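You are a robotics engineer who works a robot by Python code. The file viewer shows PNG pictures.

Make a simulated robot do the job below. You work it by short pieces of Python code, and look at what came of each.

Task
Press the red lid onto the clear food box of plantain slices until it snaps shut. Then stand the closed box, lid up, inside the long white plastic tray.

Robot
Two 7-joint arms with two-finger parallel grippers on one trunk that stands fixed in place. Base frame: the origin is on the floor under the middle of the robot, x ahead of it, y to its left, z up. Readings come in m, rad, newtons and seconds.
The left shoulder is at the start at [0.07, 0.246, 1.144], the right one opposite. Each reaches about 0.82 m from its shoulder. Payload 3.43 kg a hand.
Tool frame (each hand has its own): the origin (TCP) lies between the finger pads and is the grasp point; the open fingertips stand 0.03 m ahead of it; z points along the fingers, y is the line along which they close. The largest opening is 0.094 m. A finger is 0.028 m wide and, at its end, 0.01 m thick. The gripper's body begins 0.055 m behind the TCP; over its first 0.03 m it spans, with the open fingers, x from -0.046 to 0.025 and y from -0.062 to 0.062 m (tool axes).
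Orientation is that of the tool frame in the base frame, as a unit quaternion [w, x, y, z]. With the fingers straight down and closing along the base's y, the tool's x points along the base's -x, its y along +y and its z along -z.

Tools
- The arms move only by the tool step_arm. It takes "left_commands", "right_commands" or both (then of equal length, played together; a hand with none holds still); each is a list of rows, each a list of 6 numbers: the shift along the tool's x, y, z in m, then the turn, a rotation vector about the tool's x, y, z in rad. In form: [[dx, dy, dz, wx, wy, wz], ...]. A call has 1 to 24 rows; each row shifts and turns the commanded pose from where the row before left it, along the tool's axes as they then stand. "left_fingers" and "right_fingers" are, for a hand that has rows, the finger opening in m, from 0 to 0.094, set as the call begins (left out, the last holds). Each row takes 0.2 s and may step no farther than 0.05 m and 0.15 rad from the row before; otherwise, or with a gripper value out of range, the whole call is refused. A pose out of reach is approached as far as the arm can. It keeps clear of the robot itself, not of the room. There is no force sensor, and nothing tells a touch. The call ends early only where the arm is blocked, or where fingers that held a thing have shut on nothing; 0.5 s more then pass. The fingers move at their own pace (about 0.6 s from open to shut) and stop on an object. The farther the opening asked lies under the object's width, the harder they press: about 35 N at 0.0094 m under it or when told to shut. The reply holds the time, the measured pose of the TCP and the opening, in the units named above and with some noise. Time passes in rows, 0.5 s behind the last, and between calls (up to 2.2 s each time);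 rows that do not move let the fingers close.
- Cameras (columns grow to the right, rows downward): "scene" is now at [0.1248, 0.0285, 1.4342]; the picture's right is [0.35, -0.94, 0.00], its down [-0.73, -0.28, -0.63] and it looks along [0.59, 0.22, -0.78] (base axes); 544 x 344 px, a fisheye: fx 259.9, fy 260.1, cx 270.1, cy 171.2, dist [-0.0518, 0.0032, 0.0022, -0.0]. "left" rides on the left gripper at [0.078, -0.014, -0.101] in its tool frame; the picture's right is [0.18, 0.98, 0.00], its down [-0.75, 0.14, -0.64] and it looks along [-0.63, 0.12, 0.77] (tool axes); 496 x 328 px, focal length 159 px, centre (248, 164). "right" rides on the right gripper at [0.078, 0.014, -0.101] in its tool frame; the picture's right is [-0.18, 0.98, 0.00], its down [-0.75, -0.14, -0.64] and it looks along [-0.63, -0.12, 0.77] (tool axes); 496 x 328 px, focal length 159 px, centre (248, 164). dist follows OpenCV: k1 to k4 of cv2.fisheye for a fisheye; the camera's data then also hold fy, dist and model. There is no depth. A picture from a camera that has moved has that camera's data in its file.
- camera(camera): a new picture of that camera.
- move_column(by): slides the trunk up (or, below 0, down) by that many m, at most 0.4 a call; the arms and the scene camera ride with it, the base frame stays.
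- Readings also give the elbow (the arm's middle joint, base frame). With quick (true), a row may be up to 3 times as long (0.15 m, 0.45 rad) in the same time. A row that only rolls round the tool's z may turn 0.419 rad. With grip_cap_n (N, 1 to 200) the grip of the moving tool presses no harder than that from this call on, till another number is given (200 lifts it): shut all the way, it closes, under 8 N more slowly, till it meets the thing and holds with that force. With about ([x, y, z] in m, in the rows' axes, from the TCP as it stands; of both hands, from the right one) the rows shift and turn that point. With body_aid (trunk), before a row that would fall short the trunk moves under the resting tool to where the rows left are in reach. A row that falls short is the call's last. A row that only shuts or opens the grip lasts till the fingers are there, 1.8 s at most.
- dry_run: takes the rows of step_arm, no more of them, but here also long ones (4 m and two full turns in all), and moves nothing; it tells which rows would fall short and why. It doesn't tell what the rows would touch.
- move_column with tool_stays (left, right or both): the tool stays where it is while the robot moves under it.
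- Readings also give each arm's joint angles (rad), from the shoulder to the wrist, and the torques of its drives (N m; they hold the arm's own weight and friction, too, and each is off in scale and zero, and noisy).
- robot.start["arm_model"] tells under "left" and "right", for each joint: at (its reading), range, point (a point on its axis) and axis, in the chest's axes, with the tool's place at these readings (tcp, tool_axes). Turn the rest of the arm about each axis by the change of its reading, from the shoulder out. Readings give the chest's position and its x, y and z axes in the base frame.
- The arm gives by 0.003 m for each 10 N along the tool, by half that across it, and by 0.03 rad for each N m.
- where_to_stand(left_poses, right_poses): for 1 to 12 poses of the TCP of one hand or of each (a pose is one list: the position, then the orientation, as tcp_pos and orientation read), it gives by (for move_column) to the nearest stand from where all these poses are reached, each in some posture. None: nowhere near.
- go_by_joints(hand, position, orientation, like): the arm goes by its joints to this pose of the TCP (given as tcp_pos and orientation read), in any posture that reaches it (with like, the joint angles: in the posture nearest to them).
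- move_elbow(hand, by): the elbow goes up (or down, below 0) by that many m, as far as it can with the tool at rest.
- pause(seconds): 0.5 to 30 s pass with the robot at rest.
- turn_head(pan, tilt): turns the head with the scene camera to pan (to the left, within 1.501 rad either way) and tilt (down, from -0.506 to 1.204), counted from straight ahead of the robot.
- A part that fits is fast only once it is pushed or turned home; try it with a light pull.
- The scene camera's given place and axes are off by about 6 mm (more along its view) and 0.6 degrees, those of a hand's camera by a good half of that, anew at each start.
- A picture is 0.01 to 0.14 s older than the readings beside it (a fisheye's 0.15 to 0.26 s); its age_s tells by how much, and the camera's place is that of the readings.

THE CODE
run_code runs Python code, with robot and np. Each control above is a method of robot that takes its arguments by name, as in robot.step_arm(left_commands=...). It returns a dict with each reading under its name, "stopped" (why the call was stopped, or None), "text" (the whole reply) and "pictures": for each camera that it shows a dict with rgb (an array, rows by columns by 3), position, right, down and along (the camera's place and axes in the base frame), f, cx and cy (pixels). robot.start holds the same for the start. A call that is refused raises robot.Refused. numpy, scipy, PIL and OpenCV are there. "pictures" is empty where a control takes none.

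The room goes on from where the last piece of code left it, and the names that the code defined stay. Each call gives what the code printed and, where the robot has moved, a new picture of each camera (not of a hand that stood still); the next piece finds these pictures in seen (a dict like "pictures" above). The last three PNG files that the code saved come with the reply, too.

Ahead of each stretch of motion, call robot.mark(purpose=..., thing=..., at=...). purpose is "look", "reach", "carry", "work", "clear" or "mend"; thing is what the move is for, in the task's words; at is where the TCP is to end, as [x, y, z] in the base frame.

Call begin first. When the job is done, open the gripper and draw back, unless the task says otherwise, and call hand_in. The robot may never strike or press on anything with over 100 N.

Request:
begin()

```text
The code runs in /workdir/runs/start0.
time: 0.0
left_tcp_pos: [0.3733, 0.4323, 1.1904]
left_orientation: [0.0, -0.001, 1.0, 0.0]
left_width: 0.0939
left_joint angles: [2.96, -0.262, -0.784, 1.836, 0.812, -1.637, -0.344]
left_joint torques: [8.7, -2.67, -2.59, -7.26, -0.03, 0.0, 0.02]
left_elbow: [0.1443, 0.1921, 1.4186]
right_tcp_pos: [0.4168, 0.078, 1.235]
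right_orientation: [0.0, 0.0, 1.0, 0.0]
right_width: 0.0942
right_joint angles: [2.128, -0.003, 1.744, 1.18, 1.091, 2.464, -2.782]
right_joint torques: [9.19, 4.3, 6.71, -4.11, -0.07, 0.0, -0.05]
right_elbow: [0.3146, -0.2158, 1.3019]
trunk travel left (down, up): [-0.724, 0.116]
chest position: [0.0008, 0.0002, 1.1438]
chest axes: [[1.0, 0.0004, -0.0001], [-0.0004, 1.0, -0.0001], [0.0001, 0.0001, 1.0]]
head pan, tilt: [0.361, 0.89]
at 0 s; pictures: scene, right, left
```

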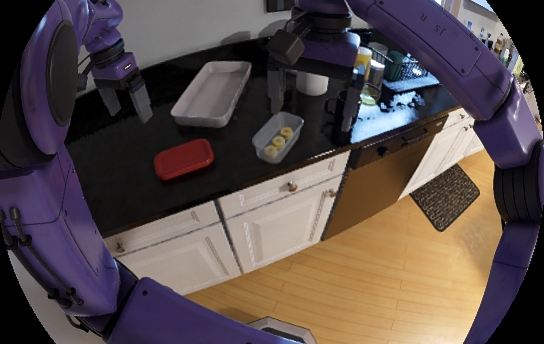

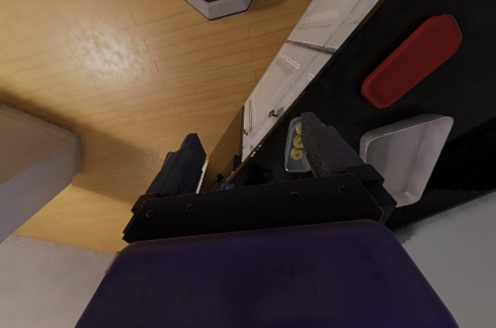

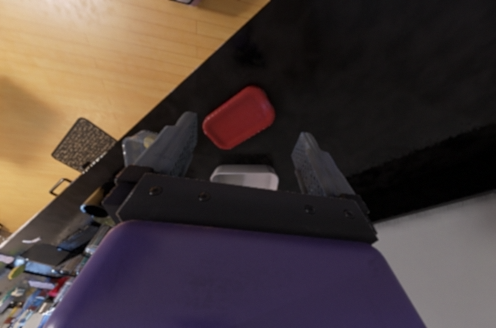

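```python
import numpy as np, cv2, json
from PIL import Image
s=robot.start
print(s.keys())
for k,p in s['pictures'].items():
    print(k,{a:(b if a!='rgb' else b.shape) for a,b in p.items()})
print(s['arm_model'])
def save(p,name,sc=3,box=None):
    im=Image.fromarray(np.asarray(p['rgb']).astype('uint8'))
    if box: im=im.crop(box)
    im=im.resize((int(im.width*sc),int(im.height*sc)),Image.BICUBIC); im.save(name)
save(s['pictures']['scene'],'scene.png',3)
save(s['pictures']['right'],'right.png',3)
save(s['pictures']['left'],'left.png',3)
```

```text
dict_keys(['stopped', 'text', 'time', 'left_tcp_pos', 'left_orientation', 'left_width', 'left_joint angles', 'left_joint torques', 'left_elbow', 'right_tcp_pos', 'right_orientation', 'right_width', 'right_joint angles', 'right_joint torques', 'right_elbow', 'trunk travel left (down, up)', 'chest position', 'chest axes', 'head pan, tilt', 'pictures', 'arm_model'])
scene {'position': array([0.1248, 0.0285, 1.4342]), 'right': array([ 3.546e-01, -9.350e-01,  1.000e-04]), 'down': array([-0.7267, -0.2757, -0.6292]), 'along': array([ 0.5884,  0.2231, -0.7772]), 'f': 259.9, 'cx': 270.1, 'cy': 171.2, 'fy': 260.1, 'dist': array([-0.0518,  0.0032,  0.0022, -0.    ]), 'model': 'fisheye', 'age_s': 0.202, 'rgb': (344, 544, 3)}
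right {'position': array([0.3394, 0.0925, 1.337 ]), 'right': array([0.1834, 0.983 , 0.0016]), 'down': array([ 0.7527, -0.1415,  0.6429]), 'along': array([ 0.6323, -0.1167, -0.7659]), 'f': 159.3, 'cx': 248.0, 'cy': 164.0, 'age_s': 0.039, 'rgb': (328, 496, 3)}
left {'position': array([0.2942, 0.4203, 1.2909]), 'right': array([-1.844e-01,  9.828e-01, -9.000e-04]), 'down': array([0.7525, 0.1417, 0.6431]), 'along': array([ 0.6322,  0.1179, -0.7657]), 'f': 159.3, 'cx': 248.0, 'cy': 164.0, 'age_s': 0.036, 'rgb': (328, 496, 3)}
{'left': {'at': [2.96008, -0.26215, -0.78435, 1.83644, 0.81088, -1.63764, -0.34418], 'range': [[-1.15192, 2.96706], [-0.40143, 2.56563], [-2.56563, 2.56563], [0.03491, 2.51327], [-2.86234, 2.86234], [-2.86234, 2.86234], [-3.00197, 3.00197]], 'point': [[0.0699, 0.1769, 0.0001], [0.0699, 0.2461, 0.0001], [0.085, 0.2236, 0.0826], [0.1419, 0.1913, 0.2767], [0.223, 0.2669, 0.283], [0.3727, 0.4321, 0.2378], [0.3727, 0.4322, 0.1828]], 'axis': [[0.0, -1.0, -0.0001], [-0.9836, 0.0, 0.1804], [-0.1743, 0.2592, -0.95], [-0.6616, 0.6837, 0.3079], [-0.658, -0.7263, 0.1988], [0.2913, -0.8157, 0.4998], [-0.001, -0.0008, 1.0]], 'slides': [False, False, False, False, False, False, False], 'tcp': [0.3729, 0.4323, 0.0478], 'tool_axes': [[-1.0, 0.0005, -0.001], [0.0005, 1.0, 0.0008], [0.001, 0.0008, -1.0]]}, 'right': {'at': [2.12738, -0.00314, 1.74393, 1.18037, 1.09153, 2.4651, -2.7824], 'range': [[-1.15192, 2.96706], [-0.40143, 2.56563], [-2.56563, 2.56563], [0.03491, 2.51327], [-2.86234, 2.86234], [-2.86234, 2.86234], [-3.00197, 3.00197]], 'point': [[0.0699, -0.1772, 0.0001], [0.0699, -0.2464, 0.0], [0.1436, -0.2462, 0.0459], [0.3129, -0.2163, 0.1573], [0.3625, -0.1297, 0.206], [0.4163, 0.0777, 0.2822], [0.4163, 0.0778, 0.2272]], 'axis': [[0.0, -1.0, -0.0001], [0.5284, 0.0001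, -0.849], [0.849, 0.0031, 0.5284], [-0.5201, -0.1723, 0.8366], [0.2365, 0.9121, 0.3349], [-0.3047, 0.8109, -0.4997], [-0.0003, 0.0005, -1.0]], 'slides': [False, False, False, False, False, False, False], 'tcp': [0.4163, 0.0778, 0.0922], 'tool_axes': [[-1.0, -0.0003, 0.0003], [-0.0003, 1.0, 0.0005], [-0.0003, 0.0005, -1.0]]}}
at 0 s; pictures: scene.png, right.png, left.png
```

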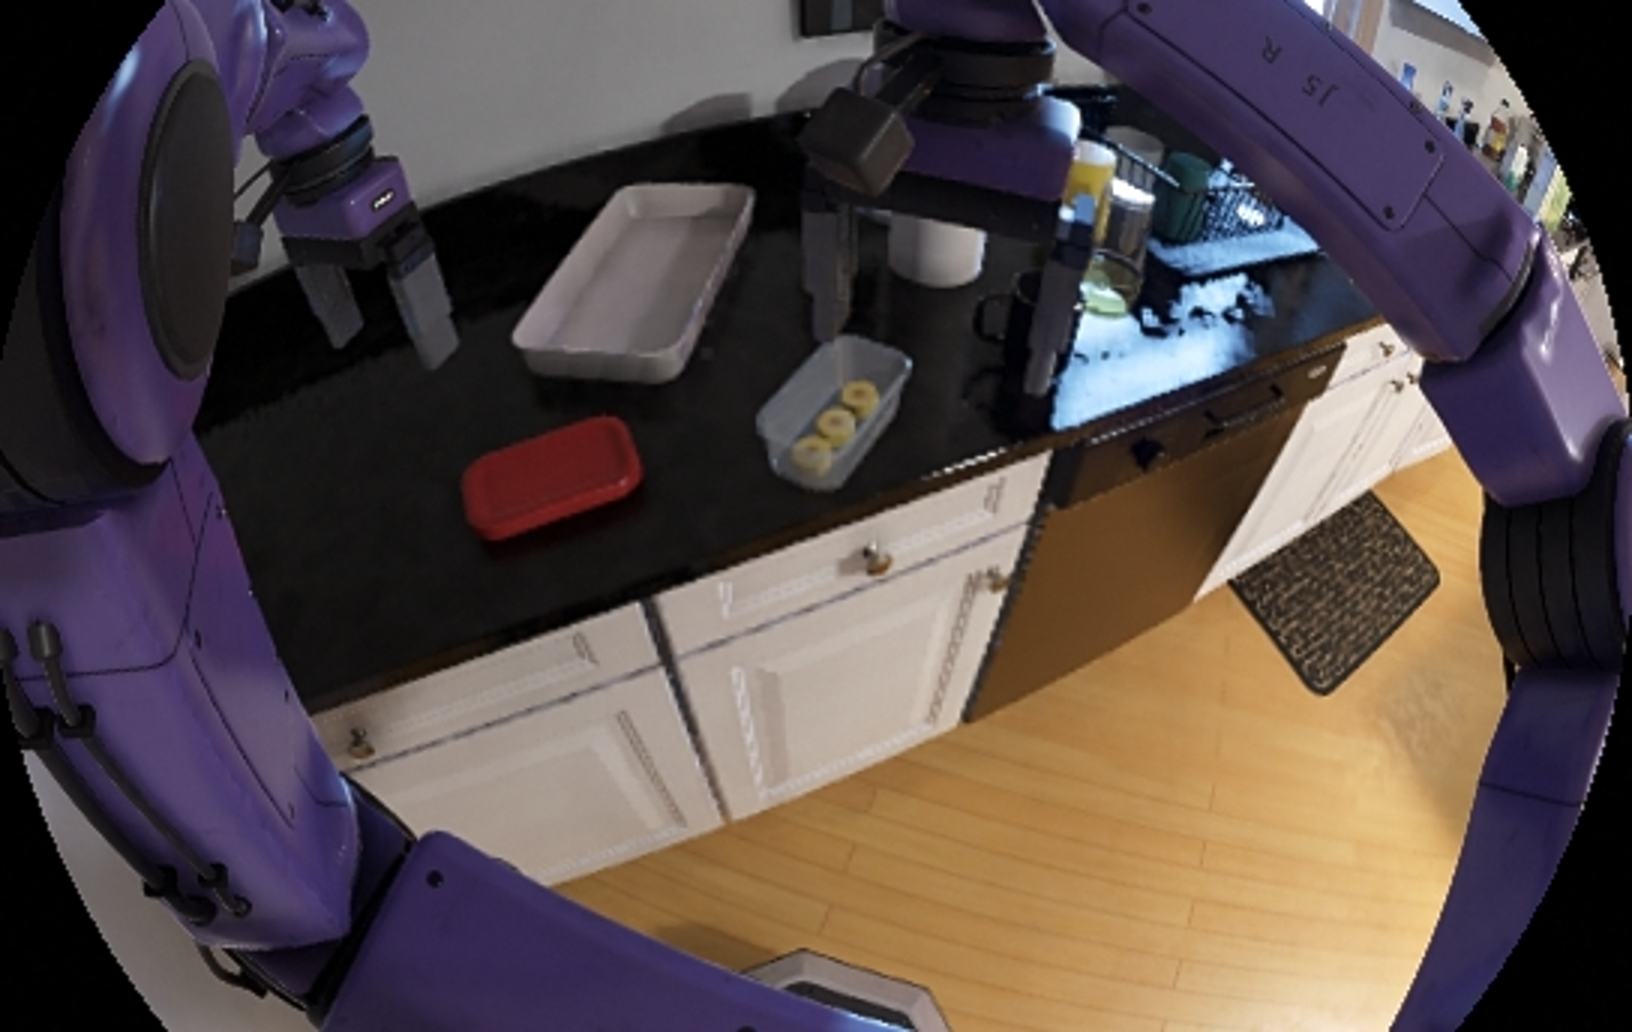

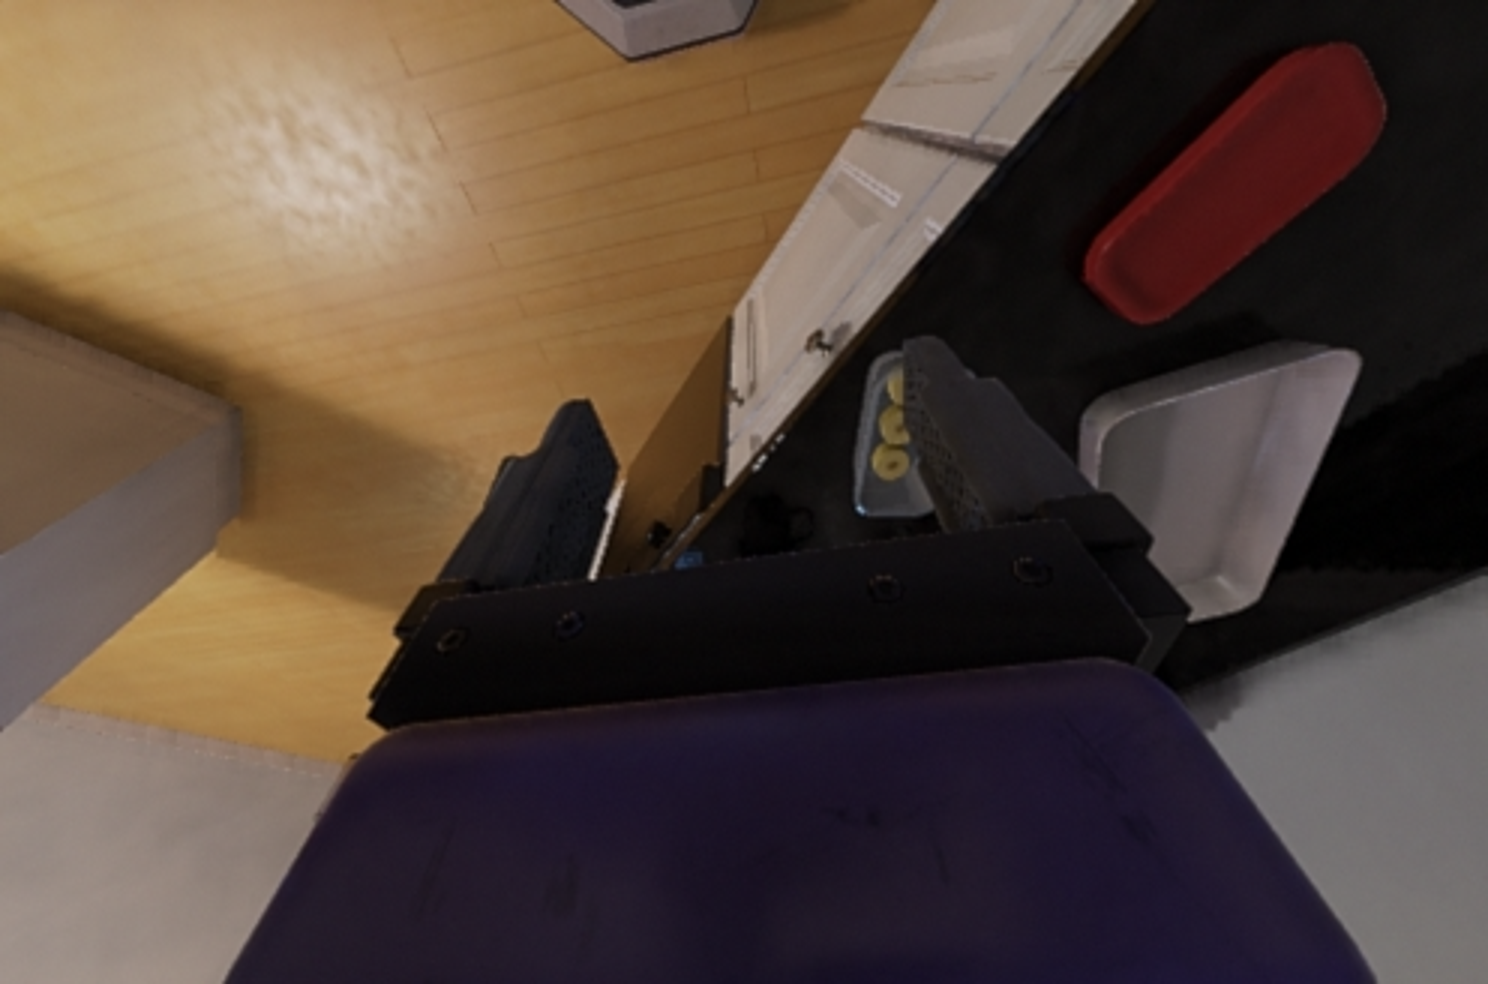

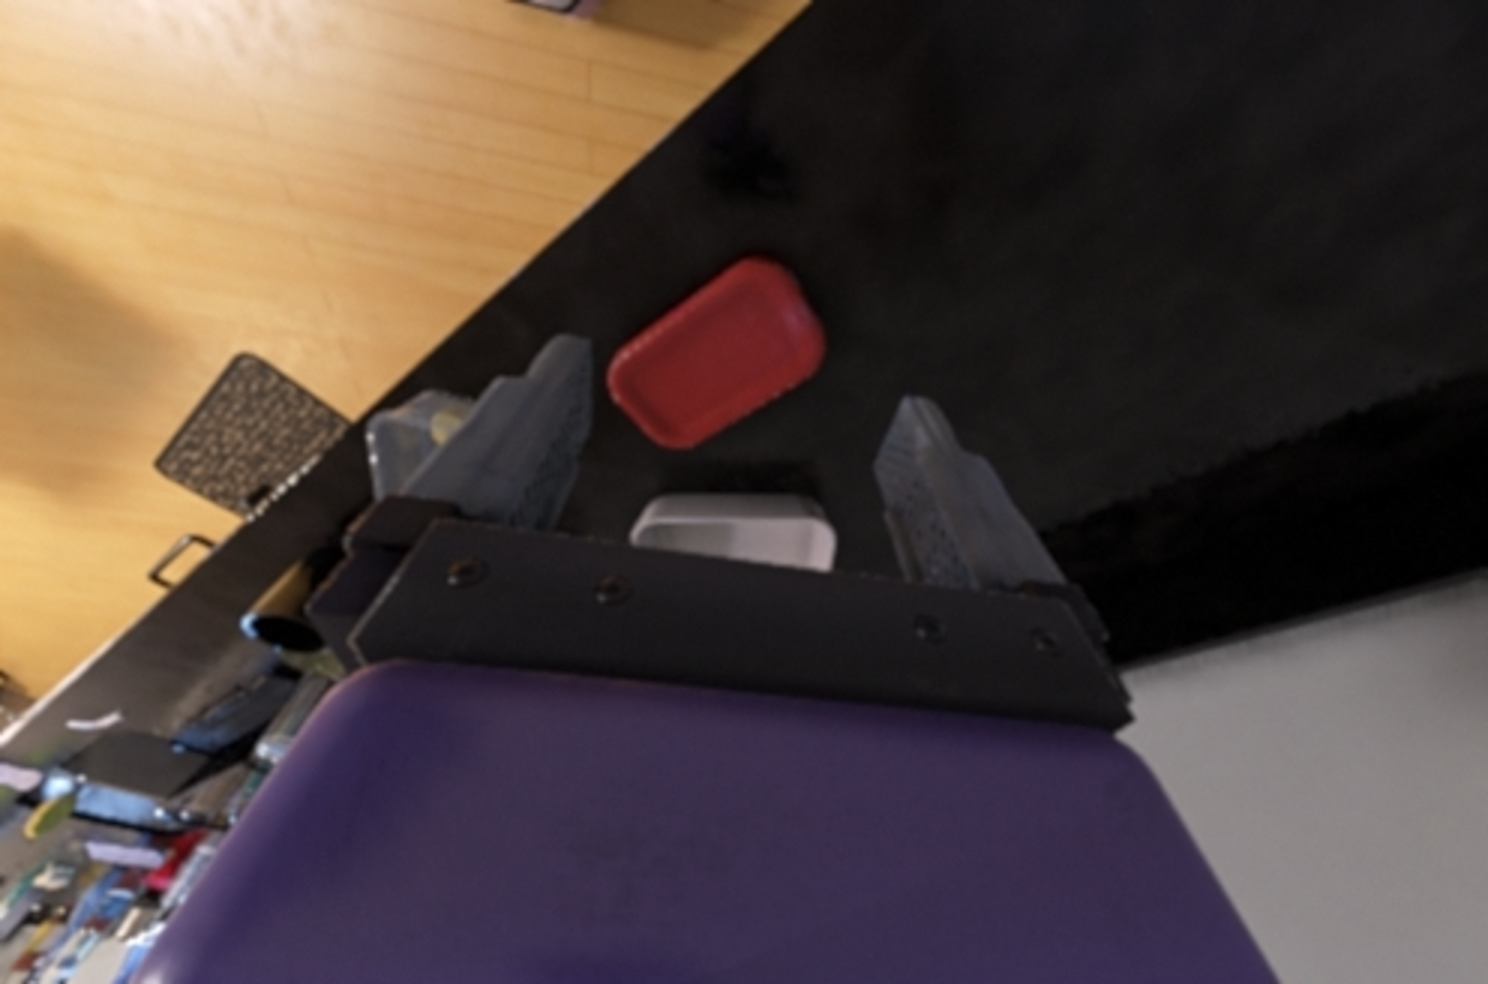

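```python
from scipy.spatial.transform import Rotation as Rot
from scipy.optimize import least_squares
def grab(cam,n=6):
    ps=[robot.camera(camera=cam)['pictures'][cam] for _ in range(n)]
    p=dict(ps[-1])
    p['rgb']=np.mean([q['rgb'].astype(float) for q in ps],0)
    for k in ('position','right','down','along'):
        p[k]=np.mean([q[k] for q in ps],0)
    return p
def camR(p):
    M=np.array([p['right'],p['down'],p['along']],float).T
    u,_,vt=np.linalg.svd(M); return u@vt
def proj(p,X):
    X=np.atleast_2d(X); c=(X-p['position'])@camR(p)
    if p.get('model')=='fisheye':
        r=np.hypot(c[:,0],c[:,1]); th=np.arctan2(r,c[:,2]); k=p['dist']
        td=th*(1+k[0]*th**2+k[1]*th**4+k[2]*th**6+k[3]*th**8)
        return np.c_[p['cx']+p['f']*td*c[:,0]/r,p['cy']+p['fy']*td*c[:,1]/r]
    return np.c_[p['cx']+p['f']*c[:,0]/c[:,2],p['cy']+p['f']*c[:,1]/c[:,2]]
def ray(p,uv):
    uv=np.atleast_2d(np.array(uv,float))
    x=(uv[:,0]-p['cx'])/p['f']; y=(uv[:,1]-p['cy'])/p.get('fy',p['f'])
    if p.get('model')=='fisheye':
        td=np.hypot(x,y); th=td.copy(); k=p['dist']
        for _ in range(20): th=td/(1+k[0]*th**2+k[1]*th**4+k[2]*th**6+k[3]*th**8)
        d=np.c_[np.sin(th)*x/td,np.sin(th)*y/td,np.cos(th)]
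    else:
        d=np.c_[x,y,np.ones_like(x)]; d/=np.linalg.norm(d,axis=1)[:,None]
    return d@camR(p).T
def onz(p,uv,z):
    d=ray(p,uv); t=(z-p['position'][2])/d[:,2]; return p['position']+d*t[:,None]
def tri(obs):
    A=np.zeros((3,3));b=np.zeros(3)
    for p,uv in obs:
        d=ray(p,uv)[0];M=np.eye(3)-np.outer(d,d);A+=M;b+=M@p['position']
    X=np.linalg.solve(A,b); return X,[np.round(proj(p,X)[0]-uv,1) for p,uv in obs]
def zoom(p,name,box,sc=8,gamma=0.7,pts=None,grid=True):
    a=np.clip(np.asarray(p['rgb'],float)/255,0,1)**gamma*255
    x0,y0,x1,y1=box
    im=cv2.resize(a[y0:y1,x0:x1].astype('uint8'),None,fx=sc,fy=sc,interpolation=cv2.INTER_CUBIC)
    im=np.ascontiguousarray(im)
    if grid:
        for x in range((x0//10+1)*10,x1,10):
            X=int((x-x0+.5)*sc); cv2.line(im,(X,0),(X,8),(255,255,0),1); cv2.putText(im,str(x),(X-12,22),0,0.4,(255,255,0),1)
        for y in range((y0//10+1)*10,y1,10):
            Y=int((y-y0+.5)*sc); cv2.line(im,(0,Y),(8,Y),(255,255,0),1); cv2.putText(im,str(y),(10,Y+4),0,0.4,(255,255,0),1)
    if pts is not None:
        cols=[(0,255,0),(0,200,255),(255,0,255),(255,160,0),(255,255,255)]
        for i,P in enumerate(pts):
            for u,v in P:
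                if abs(u)<1e4 and abs(v)<1e4: cv2.circle(im,(int(round((u-x0+.5)*sc)),int(round((v-y0+.5)*sc))),1,cols[i%5],-1)
    Image.fromarray(im).save(name)
S0=grab('scene');L0=grab('left');R0=grab('right')
zoom(S0,'a.png',(140,50,320,195),7)
zoom(L0,'b.png',(110,70,290,200),7)
zoom(R0,'c.png',(275,5,470,215),5)
print(S0['position'],L0['position'],R0['position'])
```

```text
[0.1248 0.0285 1.4342] [0.2942 0.4203 1.2909] [0.3394 0.0925 1.337 ]
at 0 s; pictures: a.png, b.png, c.png
```

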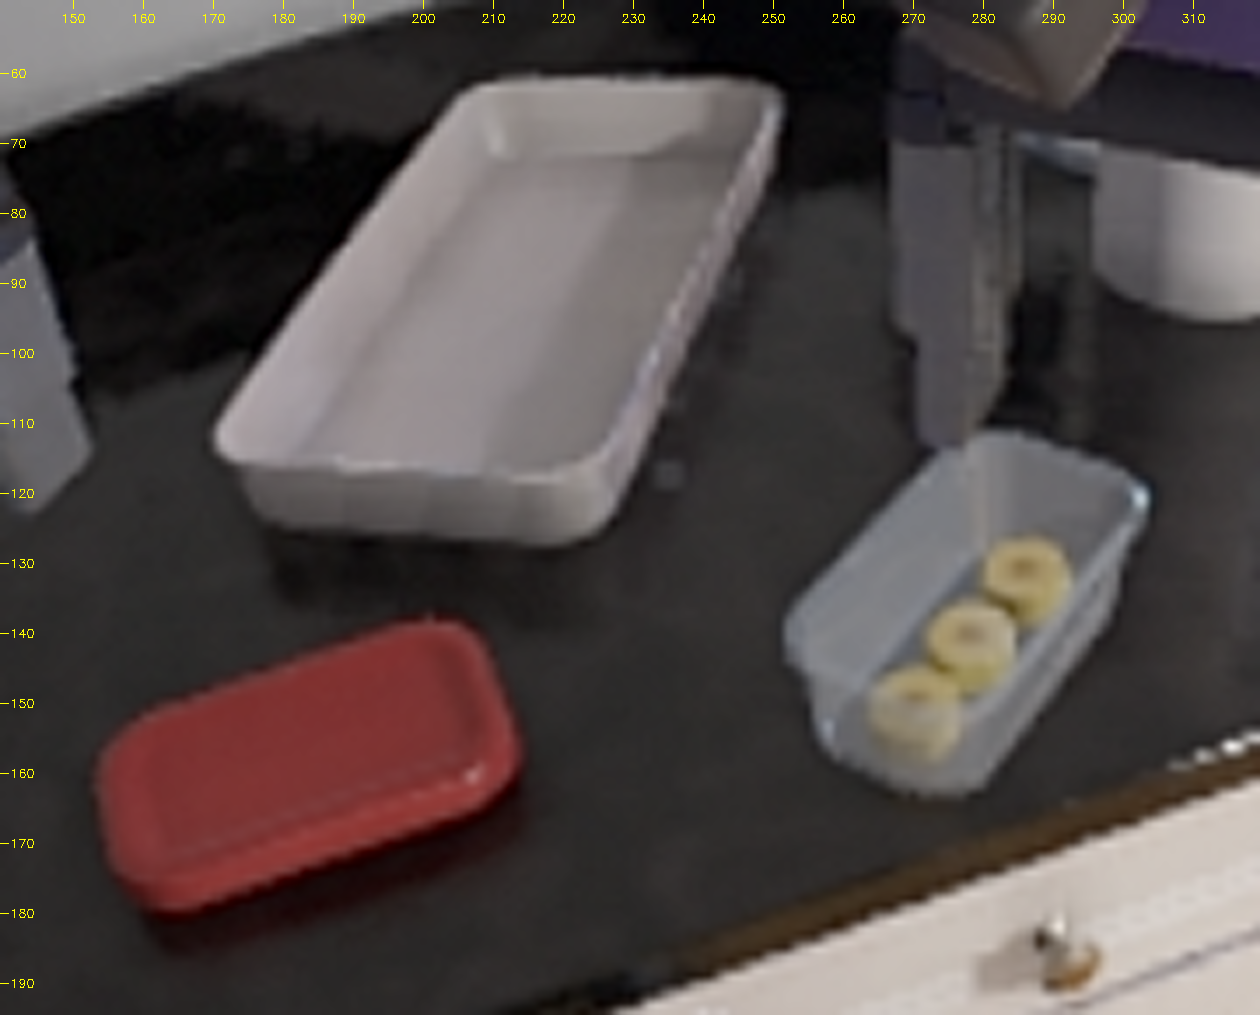

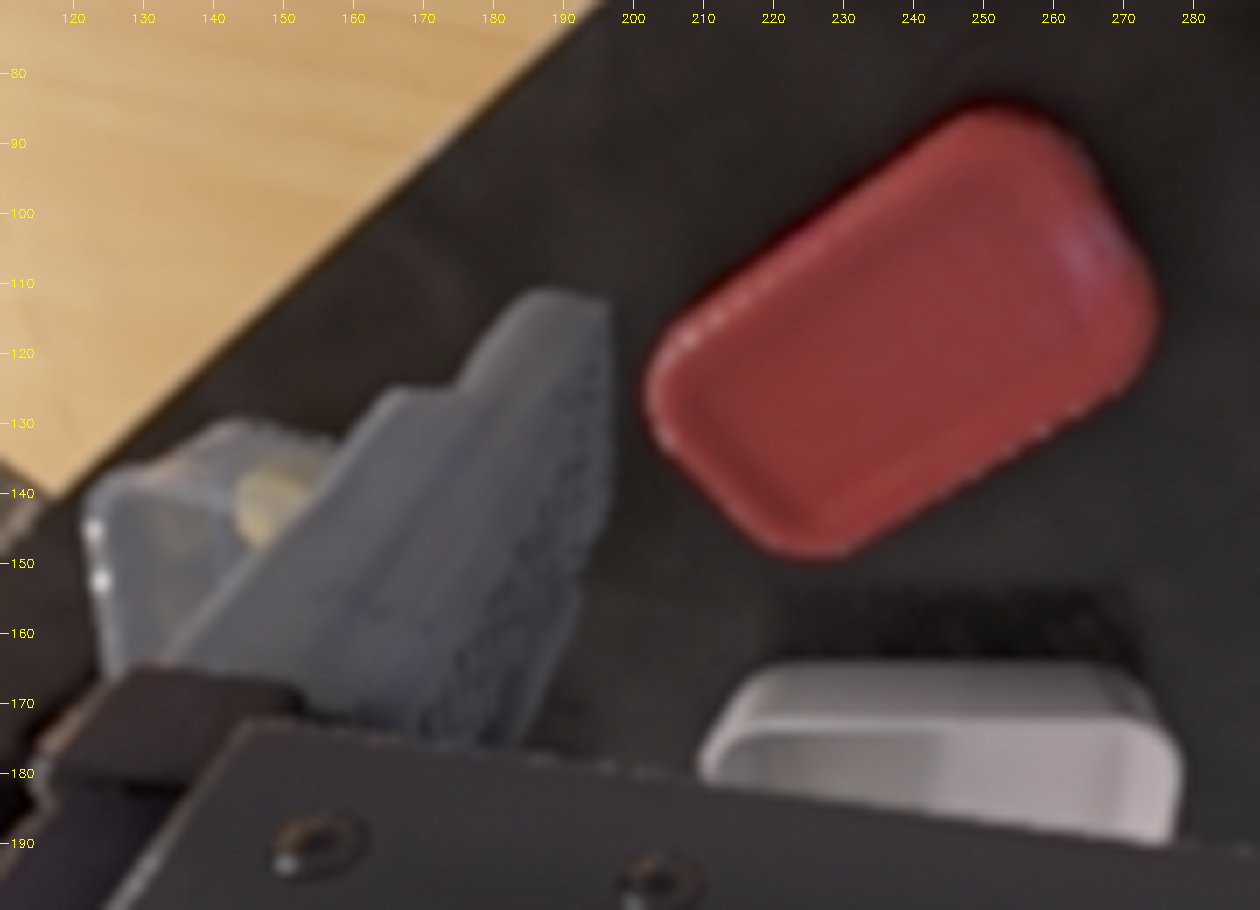

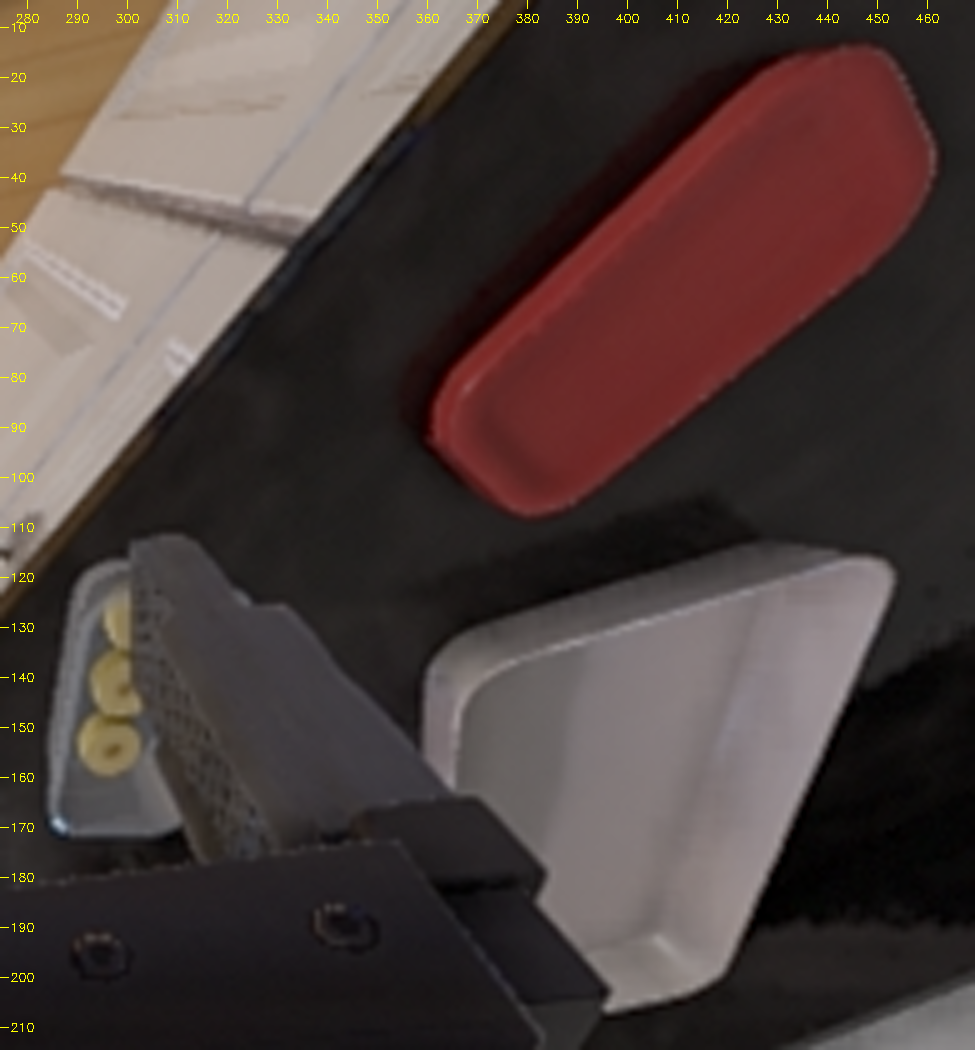

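```python
from scipy.spatial import ConvexHull
from scipy import ndimage as ndi
print(tri([(S0,(285.7,131)),(R0,(297,154.5))]))
print(tri([(S0,(278,140.3)),(R0,(299.5,142.3))]))
print(tri([(S0,(183,158)),(R0,(408,65)),(L0,(238,118))]))
def rr(L,W,r,n=10):
    P=[]
    for (sx,sy,a0) in ((1,1,0),(-1,1,90),(-1,-1,180),(1,-1,270)):
        a=np.radians(a0+np.linspace(0,90,n))
        P.append(np.c_[sx*(L/2-r)+r*np.cos(a),sy*(W/2-r)+r*np.sin(a)])
    return np.vstack(P)
def dens(P,step=0.002):
    out=[]
    for a,b in zip(P,np.roll(P,-1,0)):
        n=max(1,int(np.linalg.norm(b-a)/step)); out+= [a+(b-a)*i/n for i in range(n)]
    return np.array(out)
def place(P,x,y,yaw,z):
    c,s=np.cos(yaw),np.sin(yaw)
    return np.c_[x+c*P[:,0]-s*P[:,1],y+s*P[:,0]+c*P[:,1],np.full(len(P),z)]
def redcont(p,seed,frac=0.5,up=4):
    a=np.asarray(p['rgb'],float); f=a[...,0]-(a[...,1]+a[...,2])/2
    v=f[int(seed[1]),int(seed[0])]
    F=cv2.resize(f,None,fx=up,fy=up,interpolation=cv2.INTER_CUBIC)
    lab,_=ndi.label(F>v*frac); m=ndi.binary_fill_holes(lab==lab[int(seed[1]*up),int(seed[0]*up)])
    c=max(cv2.findContours(m.astype('uint8'),cv2.RETR_EXTERNAL,cv2.CHAIN_APPROX_NONE)[0],key=len)[:,0,:]
    return ((c+.5)/up-.5)[::6]
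def sdist(poly,pts):
    h=ConvexHull(poly); return (pts@h.equations[:,:2].T+h.equations[:,2]).max(1)
def topin(p,uv):
    d=ray(p,uv)@camR(p); return d[:,:2]/d[:,2:]*p['f']
def pin(p,X):
    c=(X-p['position'])@camR(p); return c[:,:2]/c[:,2:]*p['f']
lid_obs=[(S0,redcont(S0,(183,158))),(L0,redcont(L0,(238,118))),(R0,redcont(R0,(408,65)))]
def lidpts(q):
    x,y,yaw,z,L,W,r,h=q
    P=rr(L,W,r); return np.vstack([place(P,x,y,yaw,z),place(P,x,y,yaw,z+h)])
def res(q):
    X=lidpts(q); return np.concatenate([sdist(pin(p,X),topin(p,c)) for p,c in lid_obs])
f=least_squares(res,[0.47,0.43,-0.8,0.9,0.15,0.09,0.02,0.012],x_scale=0.01,loss='soft_l1')
print(f.x,np.degrees(f.x[2]),np.std(f.fun)); qlid=f.x
X=lidpts(f.x)
zoom(S0,'a.png',(140,125,230,195),12,pts=[lid_obs[0][1],proj(S0,X)])
zoom(L0,'b.png',(190,70,290,160),10,pts=[lid_obs[1][1],proj(L0,X)])
zoom(R0,'c.png',(350,5,470,115),9,pts=[lid_obs[2][1],proj(R0,X)])
```

```text
(array([0.67986103, 0.19216192, 0.9127199 ]), [array([-1. , -0.1]), array([-0.9,  0.3])])
(array([0.62961375, 0.1984512 , 0.91730308]), [array([-0.9, -0.1]), array([-0.8,  0.2])])
(array([0.46319324, 0.42361551, 0.92581476]), [array([-3.3,  0.5]), array([-3.9,  1. ]), array([-1.4,  1.9])])
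[ 0.46572695  0.42459943 -0.78911629  0.91915911  0.17128579  0.10055019
  0.03230512  0.0158965 ] -45.2130331289538 1.3244622430214756
at 0 s; pictures: a.png, b.png, c.png
```

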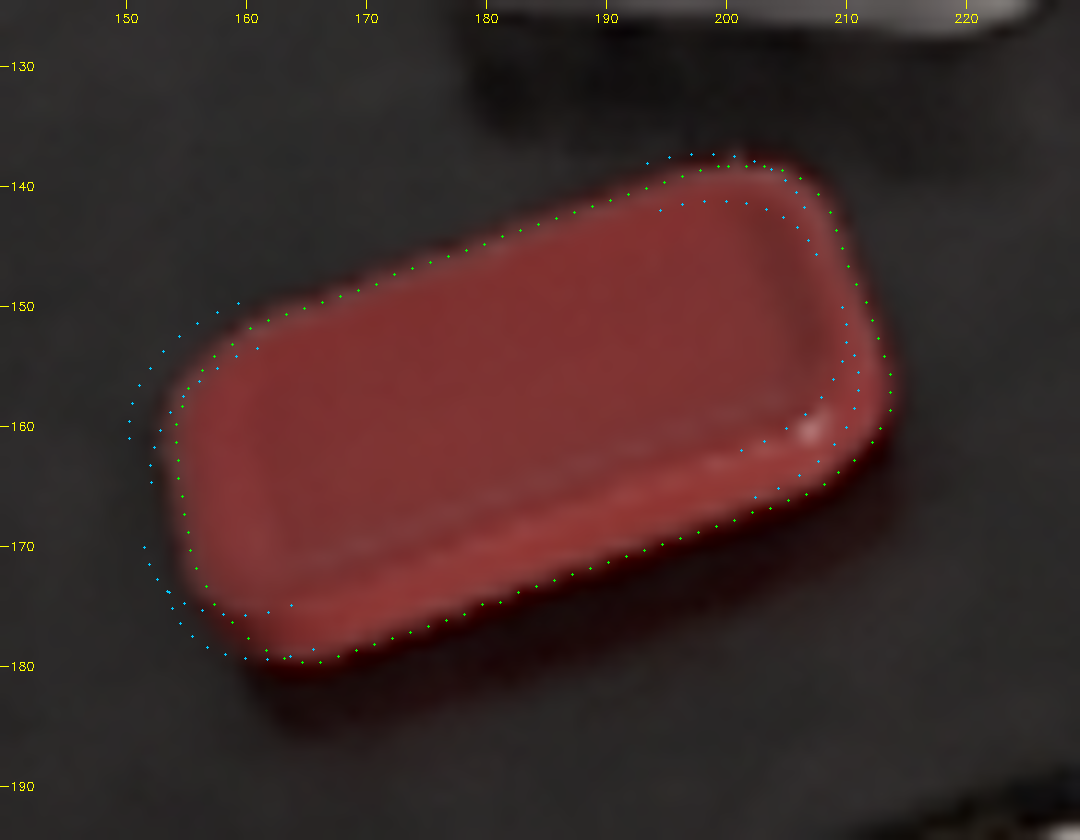

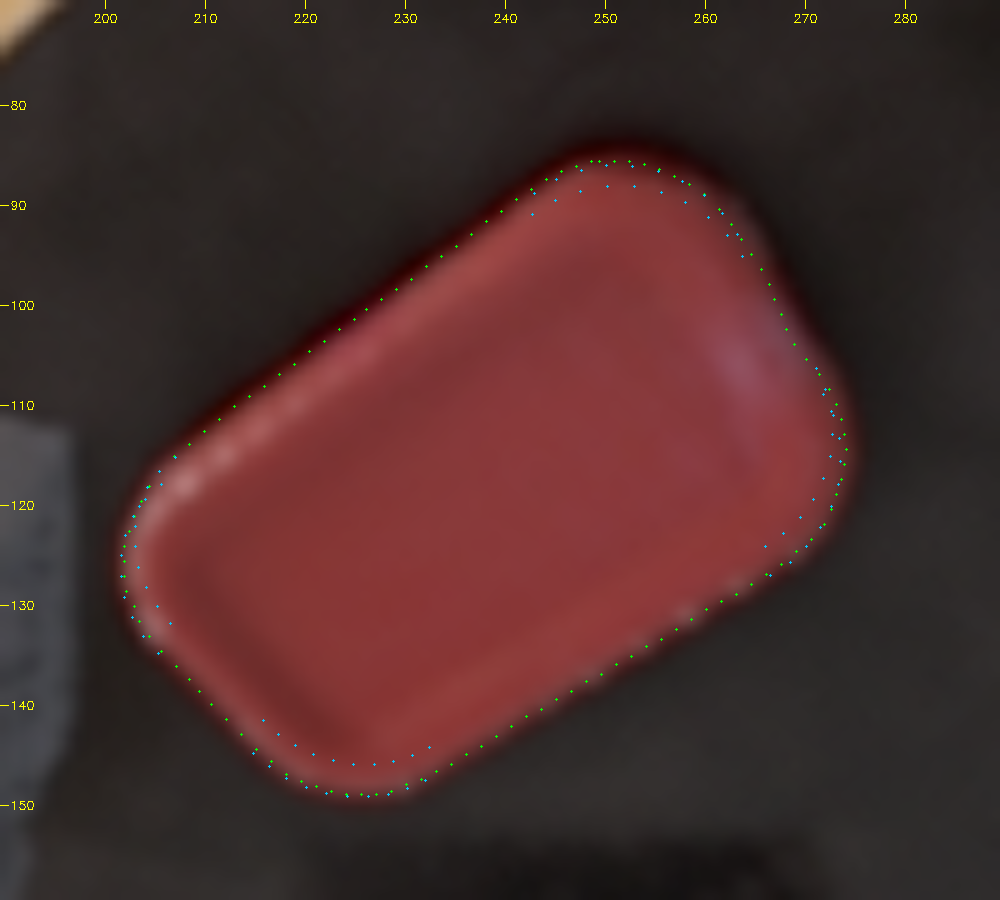

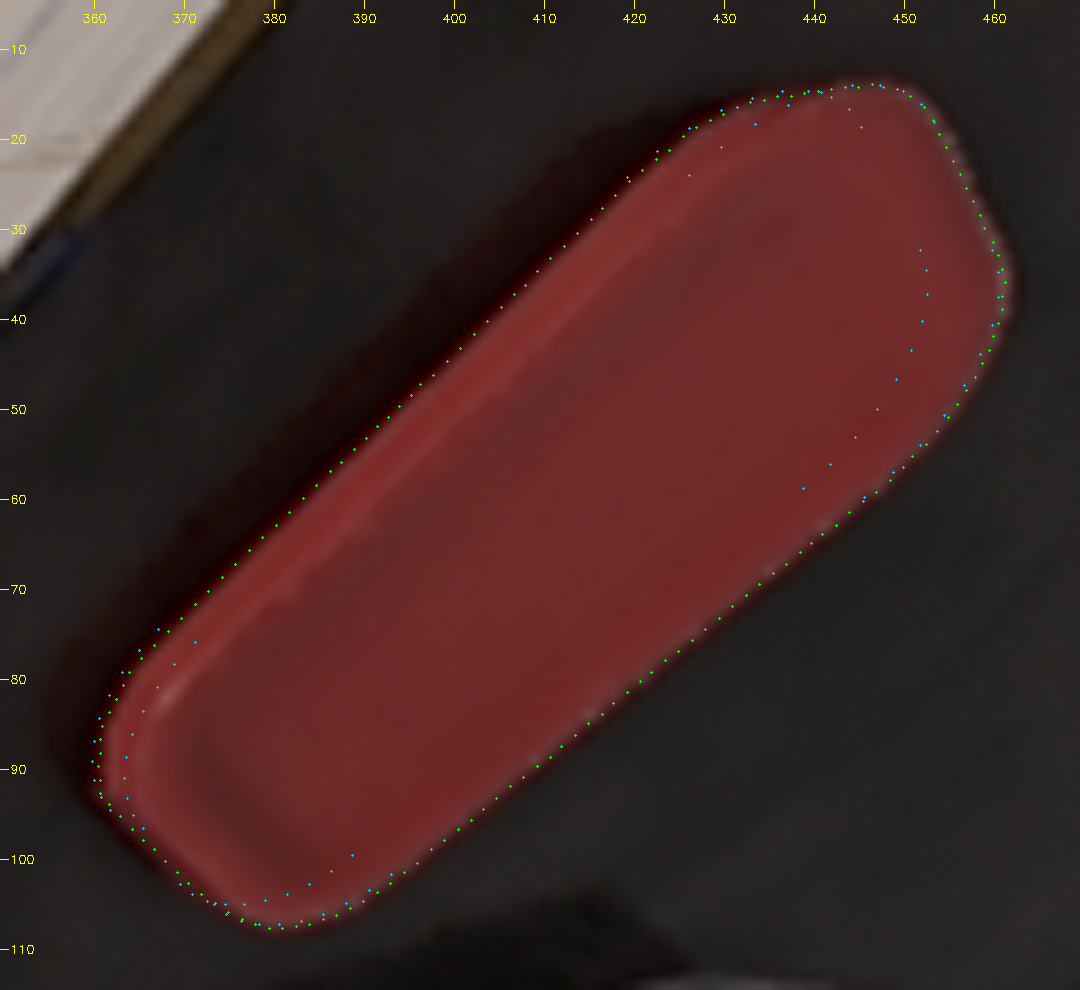

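```python
def mosaic(items,name,half=12,sc=12,cols=5,gamma=0.75):
    tiles=[]
    for p,(u,v),lab in items:
        a=np.clip(np.asarray(p['rgb'],float)/255,0,1)**gamma*255
        M=np.array([[1/sc,0,u-half],[0,1/sc,v-half]])
        t=cv2.warpAffine(a.astype('uint8'),M,(2*half*sc,2*half*sc),flags=cv2.INTER_CUBIC|cv2.WARP_INVERSE_MAP)
        cv2.drawMarker(t,(half*sc,half*sc),(0,255,0),cv2.MARKER_CROSS,9,1)
        cv2.putText(t,f'{lab} {u:.1f},{v:.1f}',(3,14),0,0.5,(0,255,255),1); cv2.rectangle(t,(0,0),(2*half*sc-1,2*half*sc-1),(255,255,255),1)
        tiles.append(t)
    while len(tiles)%cols: tiles.append(np.zeros_like(tiles[0]))
    Image.fromarray(np.vstack([np.hstack(tiles[i:i+cols]) for i in range(0,len(tiles),cols)])).save(name)
t3=lambda u,v:((u+.5)/3-.5,(v+.5)/3-.5)
items=[(S0,t3(1322,697),'S mat1'),(L0,t3(245,352),'L mat1'),(S0,t3(1440,578),'S mat2'),(L0,t3(157,465),'L mat2'),(S0,t3(878,565),'S knob'),
(R0,t3(812,343),'R knob'),(S0,t3(997,583),'S knob2'),(R0,t3(735,397),'R knob2'),(S0,t3(725,822),'S gap'),(R0,t3(862,122),'R gap'),
(S0,t3(968,722),'S dw'),(R0,t3(730,318),'R dw'),(S0,t3(805,950),'S b1'),(R0,t3(745,35),'R b1'),(L0,t3(575,15),'L b1'),
(S0,t3(925,988),'S b2'),(R0,t3(630,60),'R b2'),(S0,(285.7,131),'S sl'),(R0,(297,154.5),'R sl'),(S0,t3(648,600),'S gaptop')]
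mosaic(items,'a.png')
zoom(S0,'b.png',(255,0,385,145),7,gamma=0.55)
zoom(S0,'c.png',(70,30,170,135),9,gamma=0.55)
```

```text
at 0 s; pictures: a.png, b.png, c.png
```

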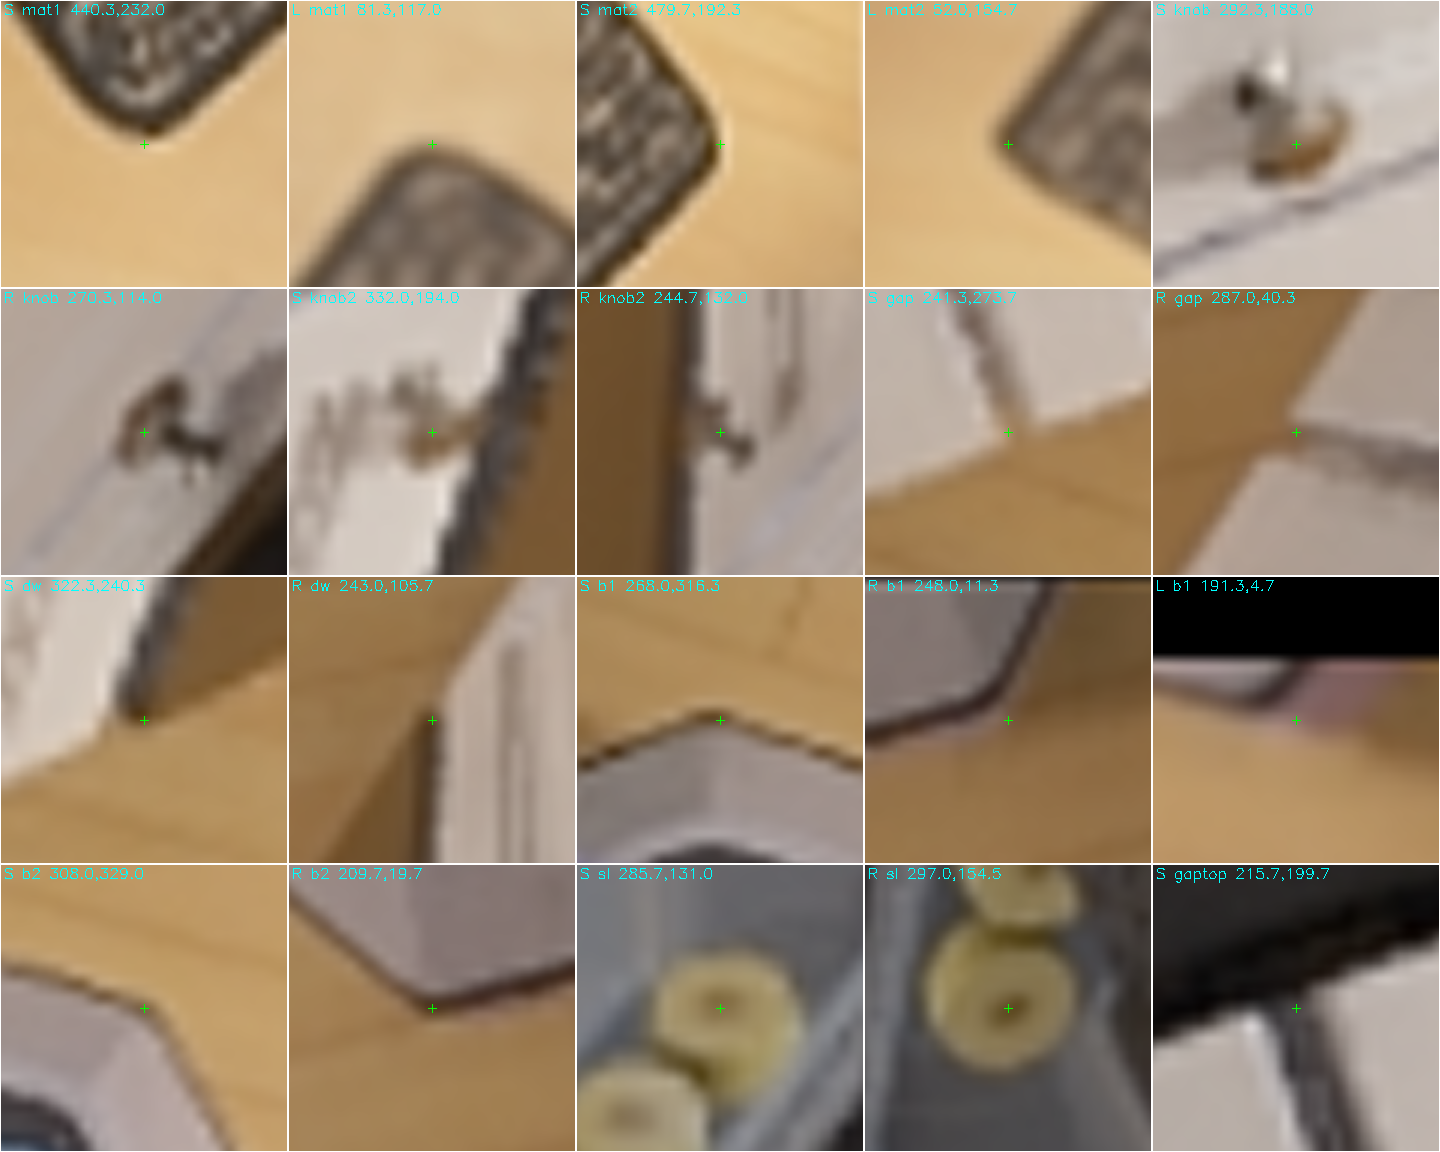

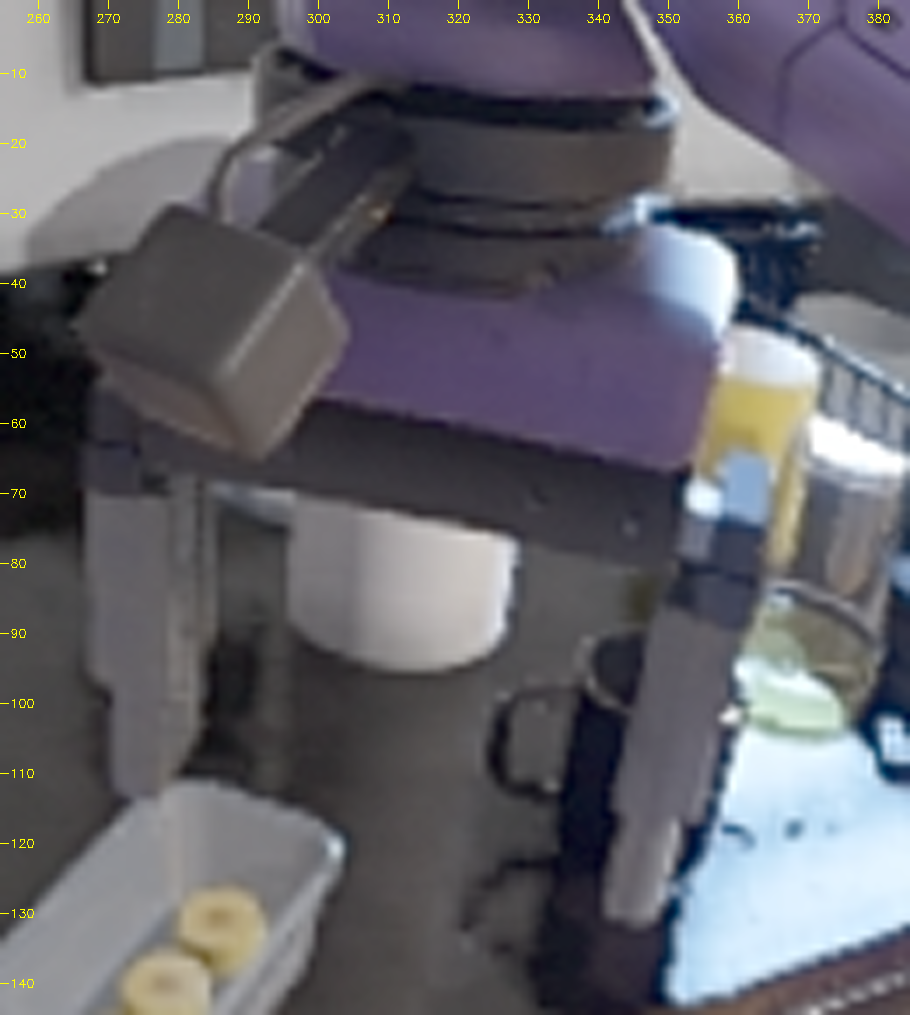

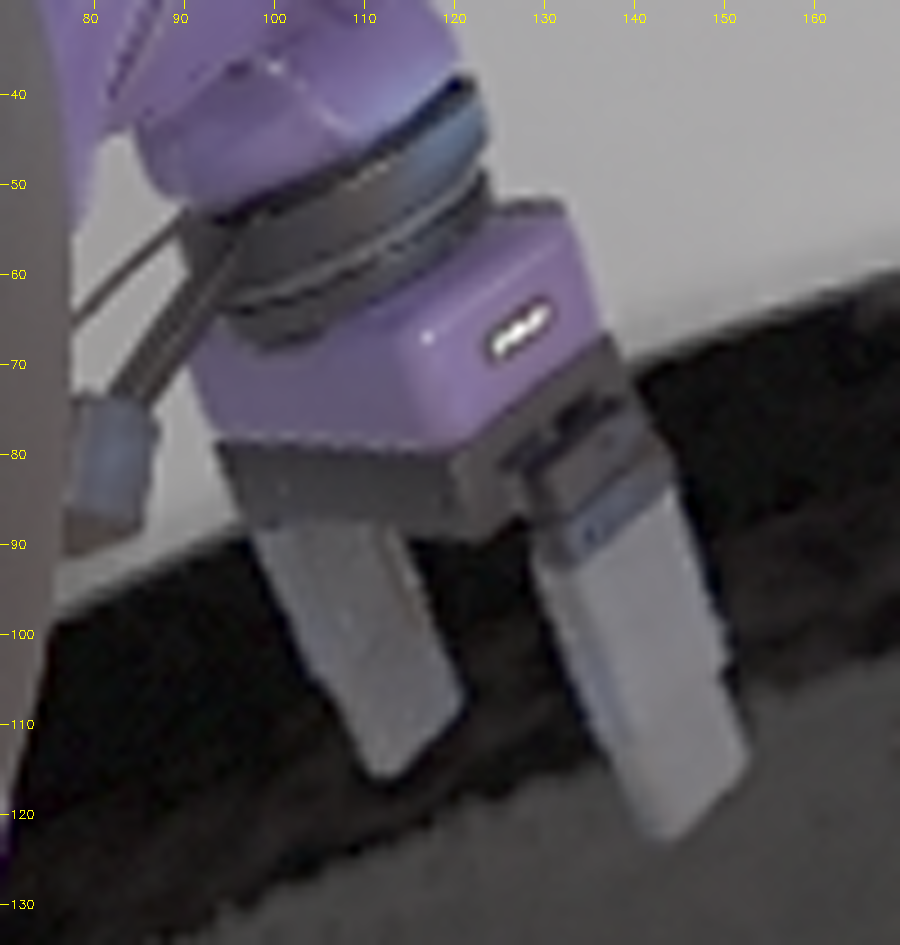

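```python
def Rq(q): return Rot.from_quat([q[1],q[2],q[3],q[0]]).as_matrix()
def pose(r,h): return np.array(r[h+'_tcp_pos'],float),Rq(r[h+'_orientation'])
def fingerpts(w):
    P=[]
    for sy in (-1,1):
        for sx in (-1,1):
            for y in (w/2,w/2+0.01):
                for z in np.linspace(0.03,0.0,7): P.append((sx*0.014,sy*y,z))
    return np.array(P)
rs=[robot.camera(camera='scene') for _ in range(10)]
print(rs[0].keys())
for r in rs[:4]: print(r.get('left_tcp_pos'),r.get('left_orientation'),r.get('right_tcp_pos'),r.get('right_orientation'),r['pictures']['scene']['position'])
pl,Rl=pose(s,'left');pr,Rr=pose(s,'right')
FL=fingerpts(0.094)@Rl.T+pl;FR=fingerpts(0.094)@Rr.T+pr
zoom(S0,'a.png',(90,80,370,140),6,gamma=0.55,pts=[proj(S0,FL),proj(S0,FR)])
zoom(L0,'b.png',(160,100,340,190),8,pts=[proj(L0,FL)])
zoom(R0,'c.png',(160,100,340,190),8,pts=[proj(R0,FR)])
print((L0['position']-pl)@Rl,(R0['position']-pr)@Rr)
print(np.abs(rs[0]['pictures']['scene']['rgb'].astype(float)-rs[1]['pictures']['scene']['rgb']).mean())
```

```text
dict_keys(['stopped', 'text', 'taken', 'pictures'])
None None None None [0.1248 0.0285 1.4342]
None None None None [0.1248 0.0285 1.4342]
None None None None [0.1248 0.0285 1.4342]
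None None None None [0.1248 0.0285 1.4342]
[ 0.07912384 -0.01184178 -0.1005    ] [ 0.0774  0.0145 -0.102 ]
0.8062158002735978
at 0 s; pictures: a.png, b.png, c.png
```

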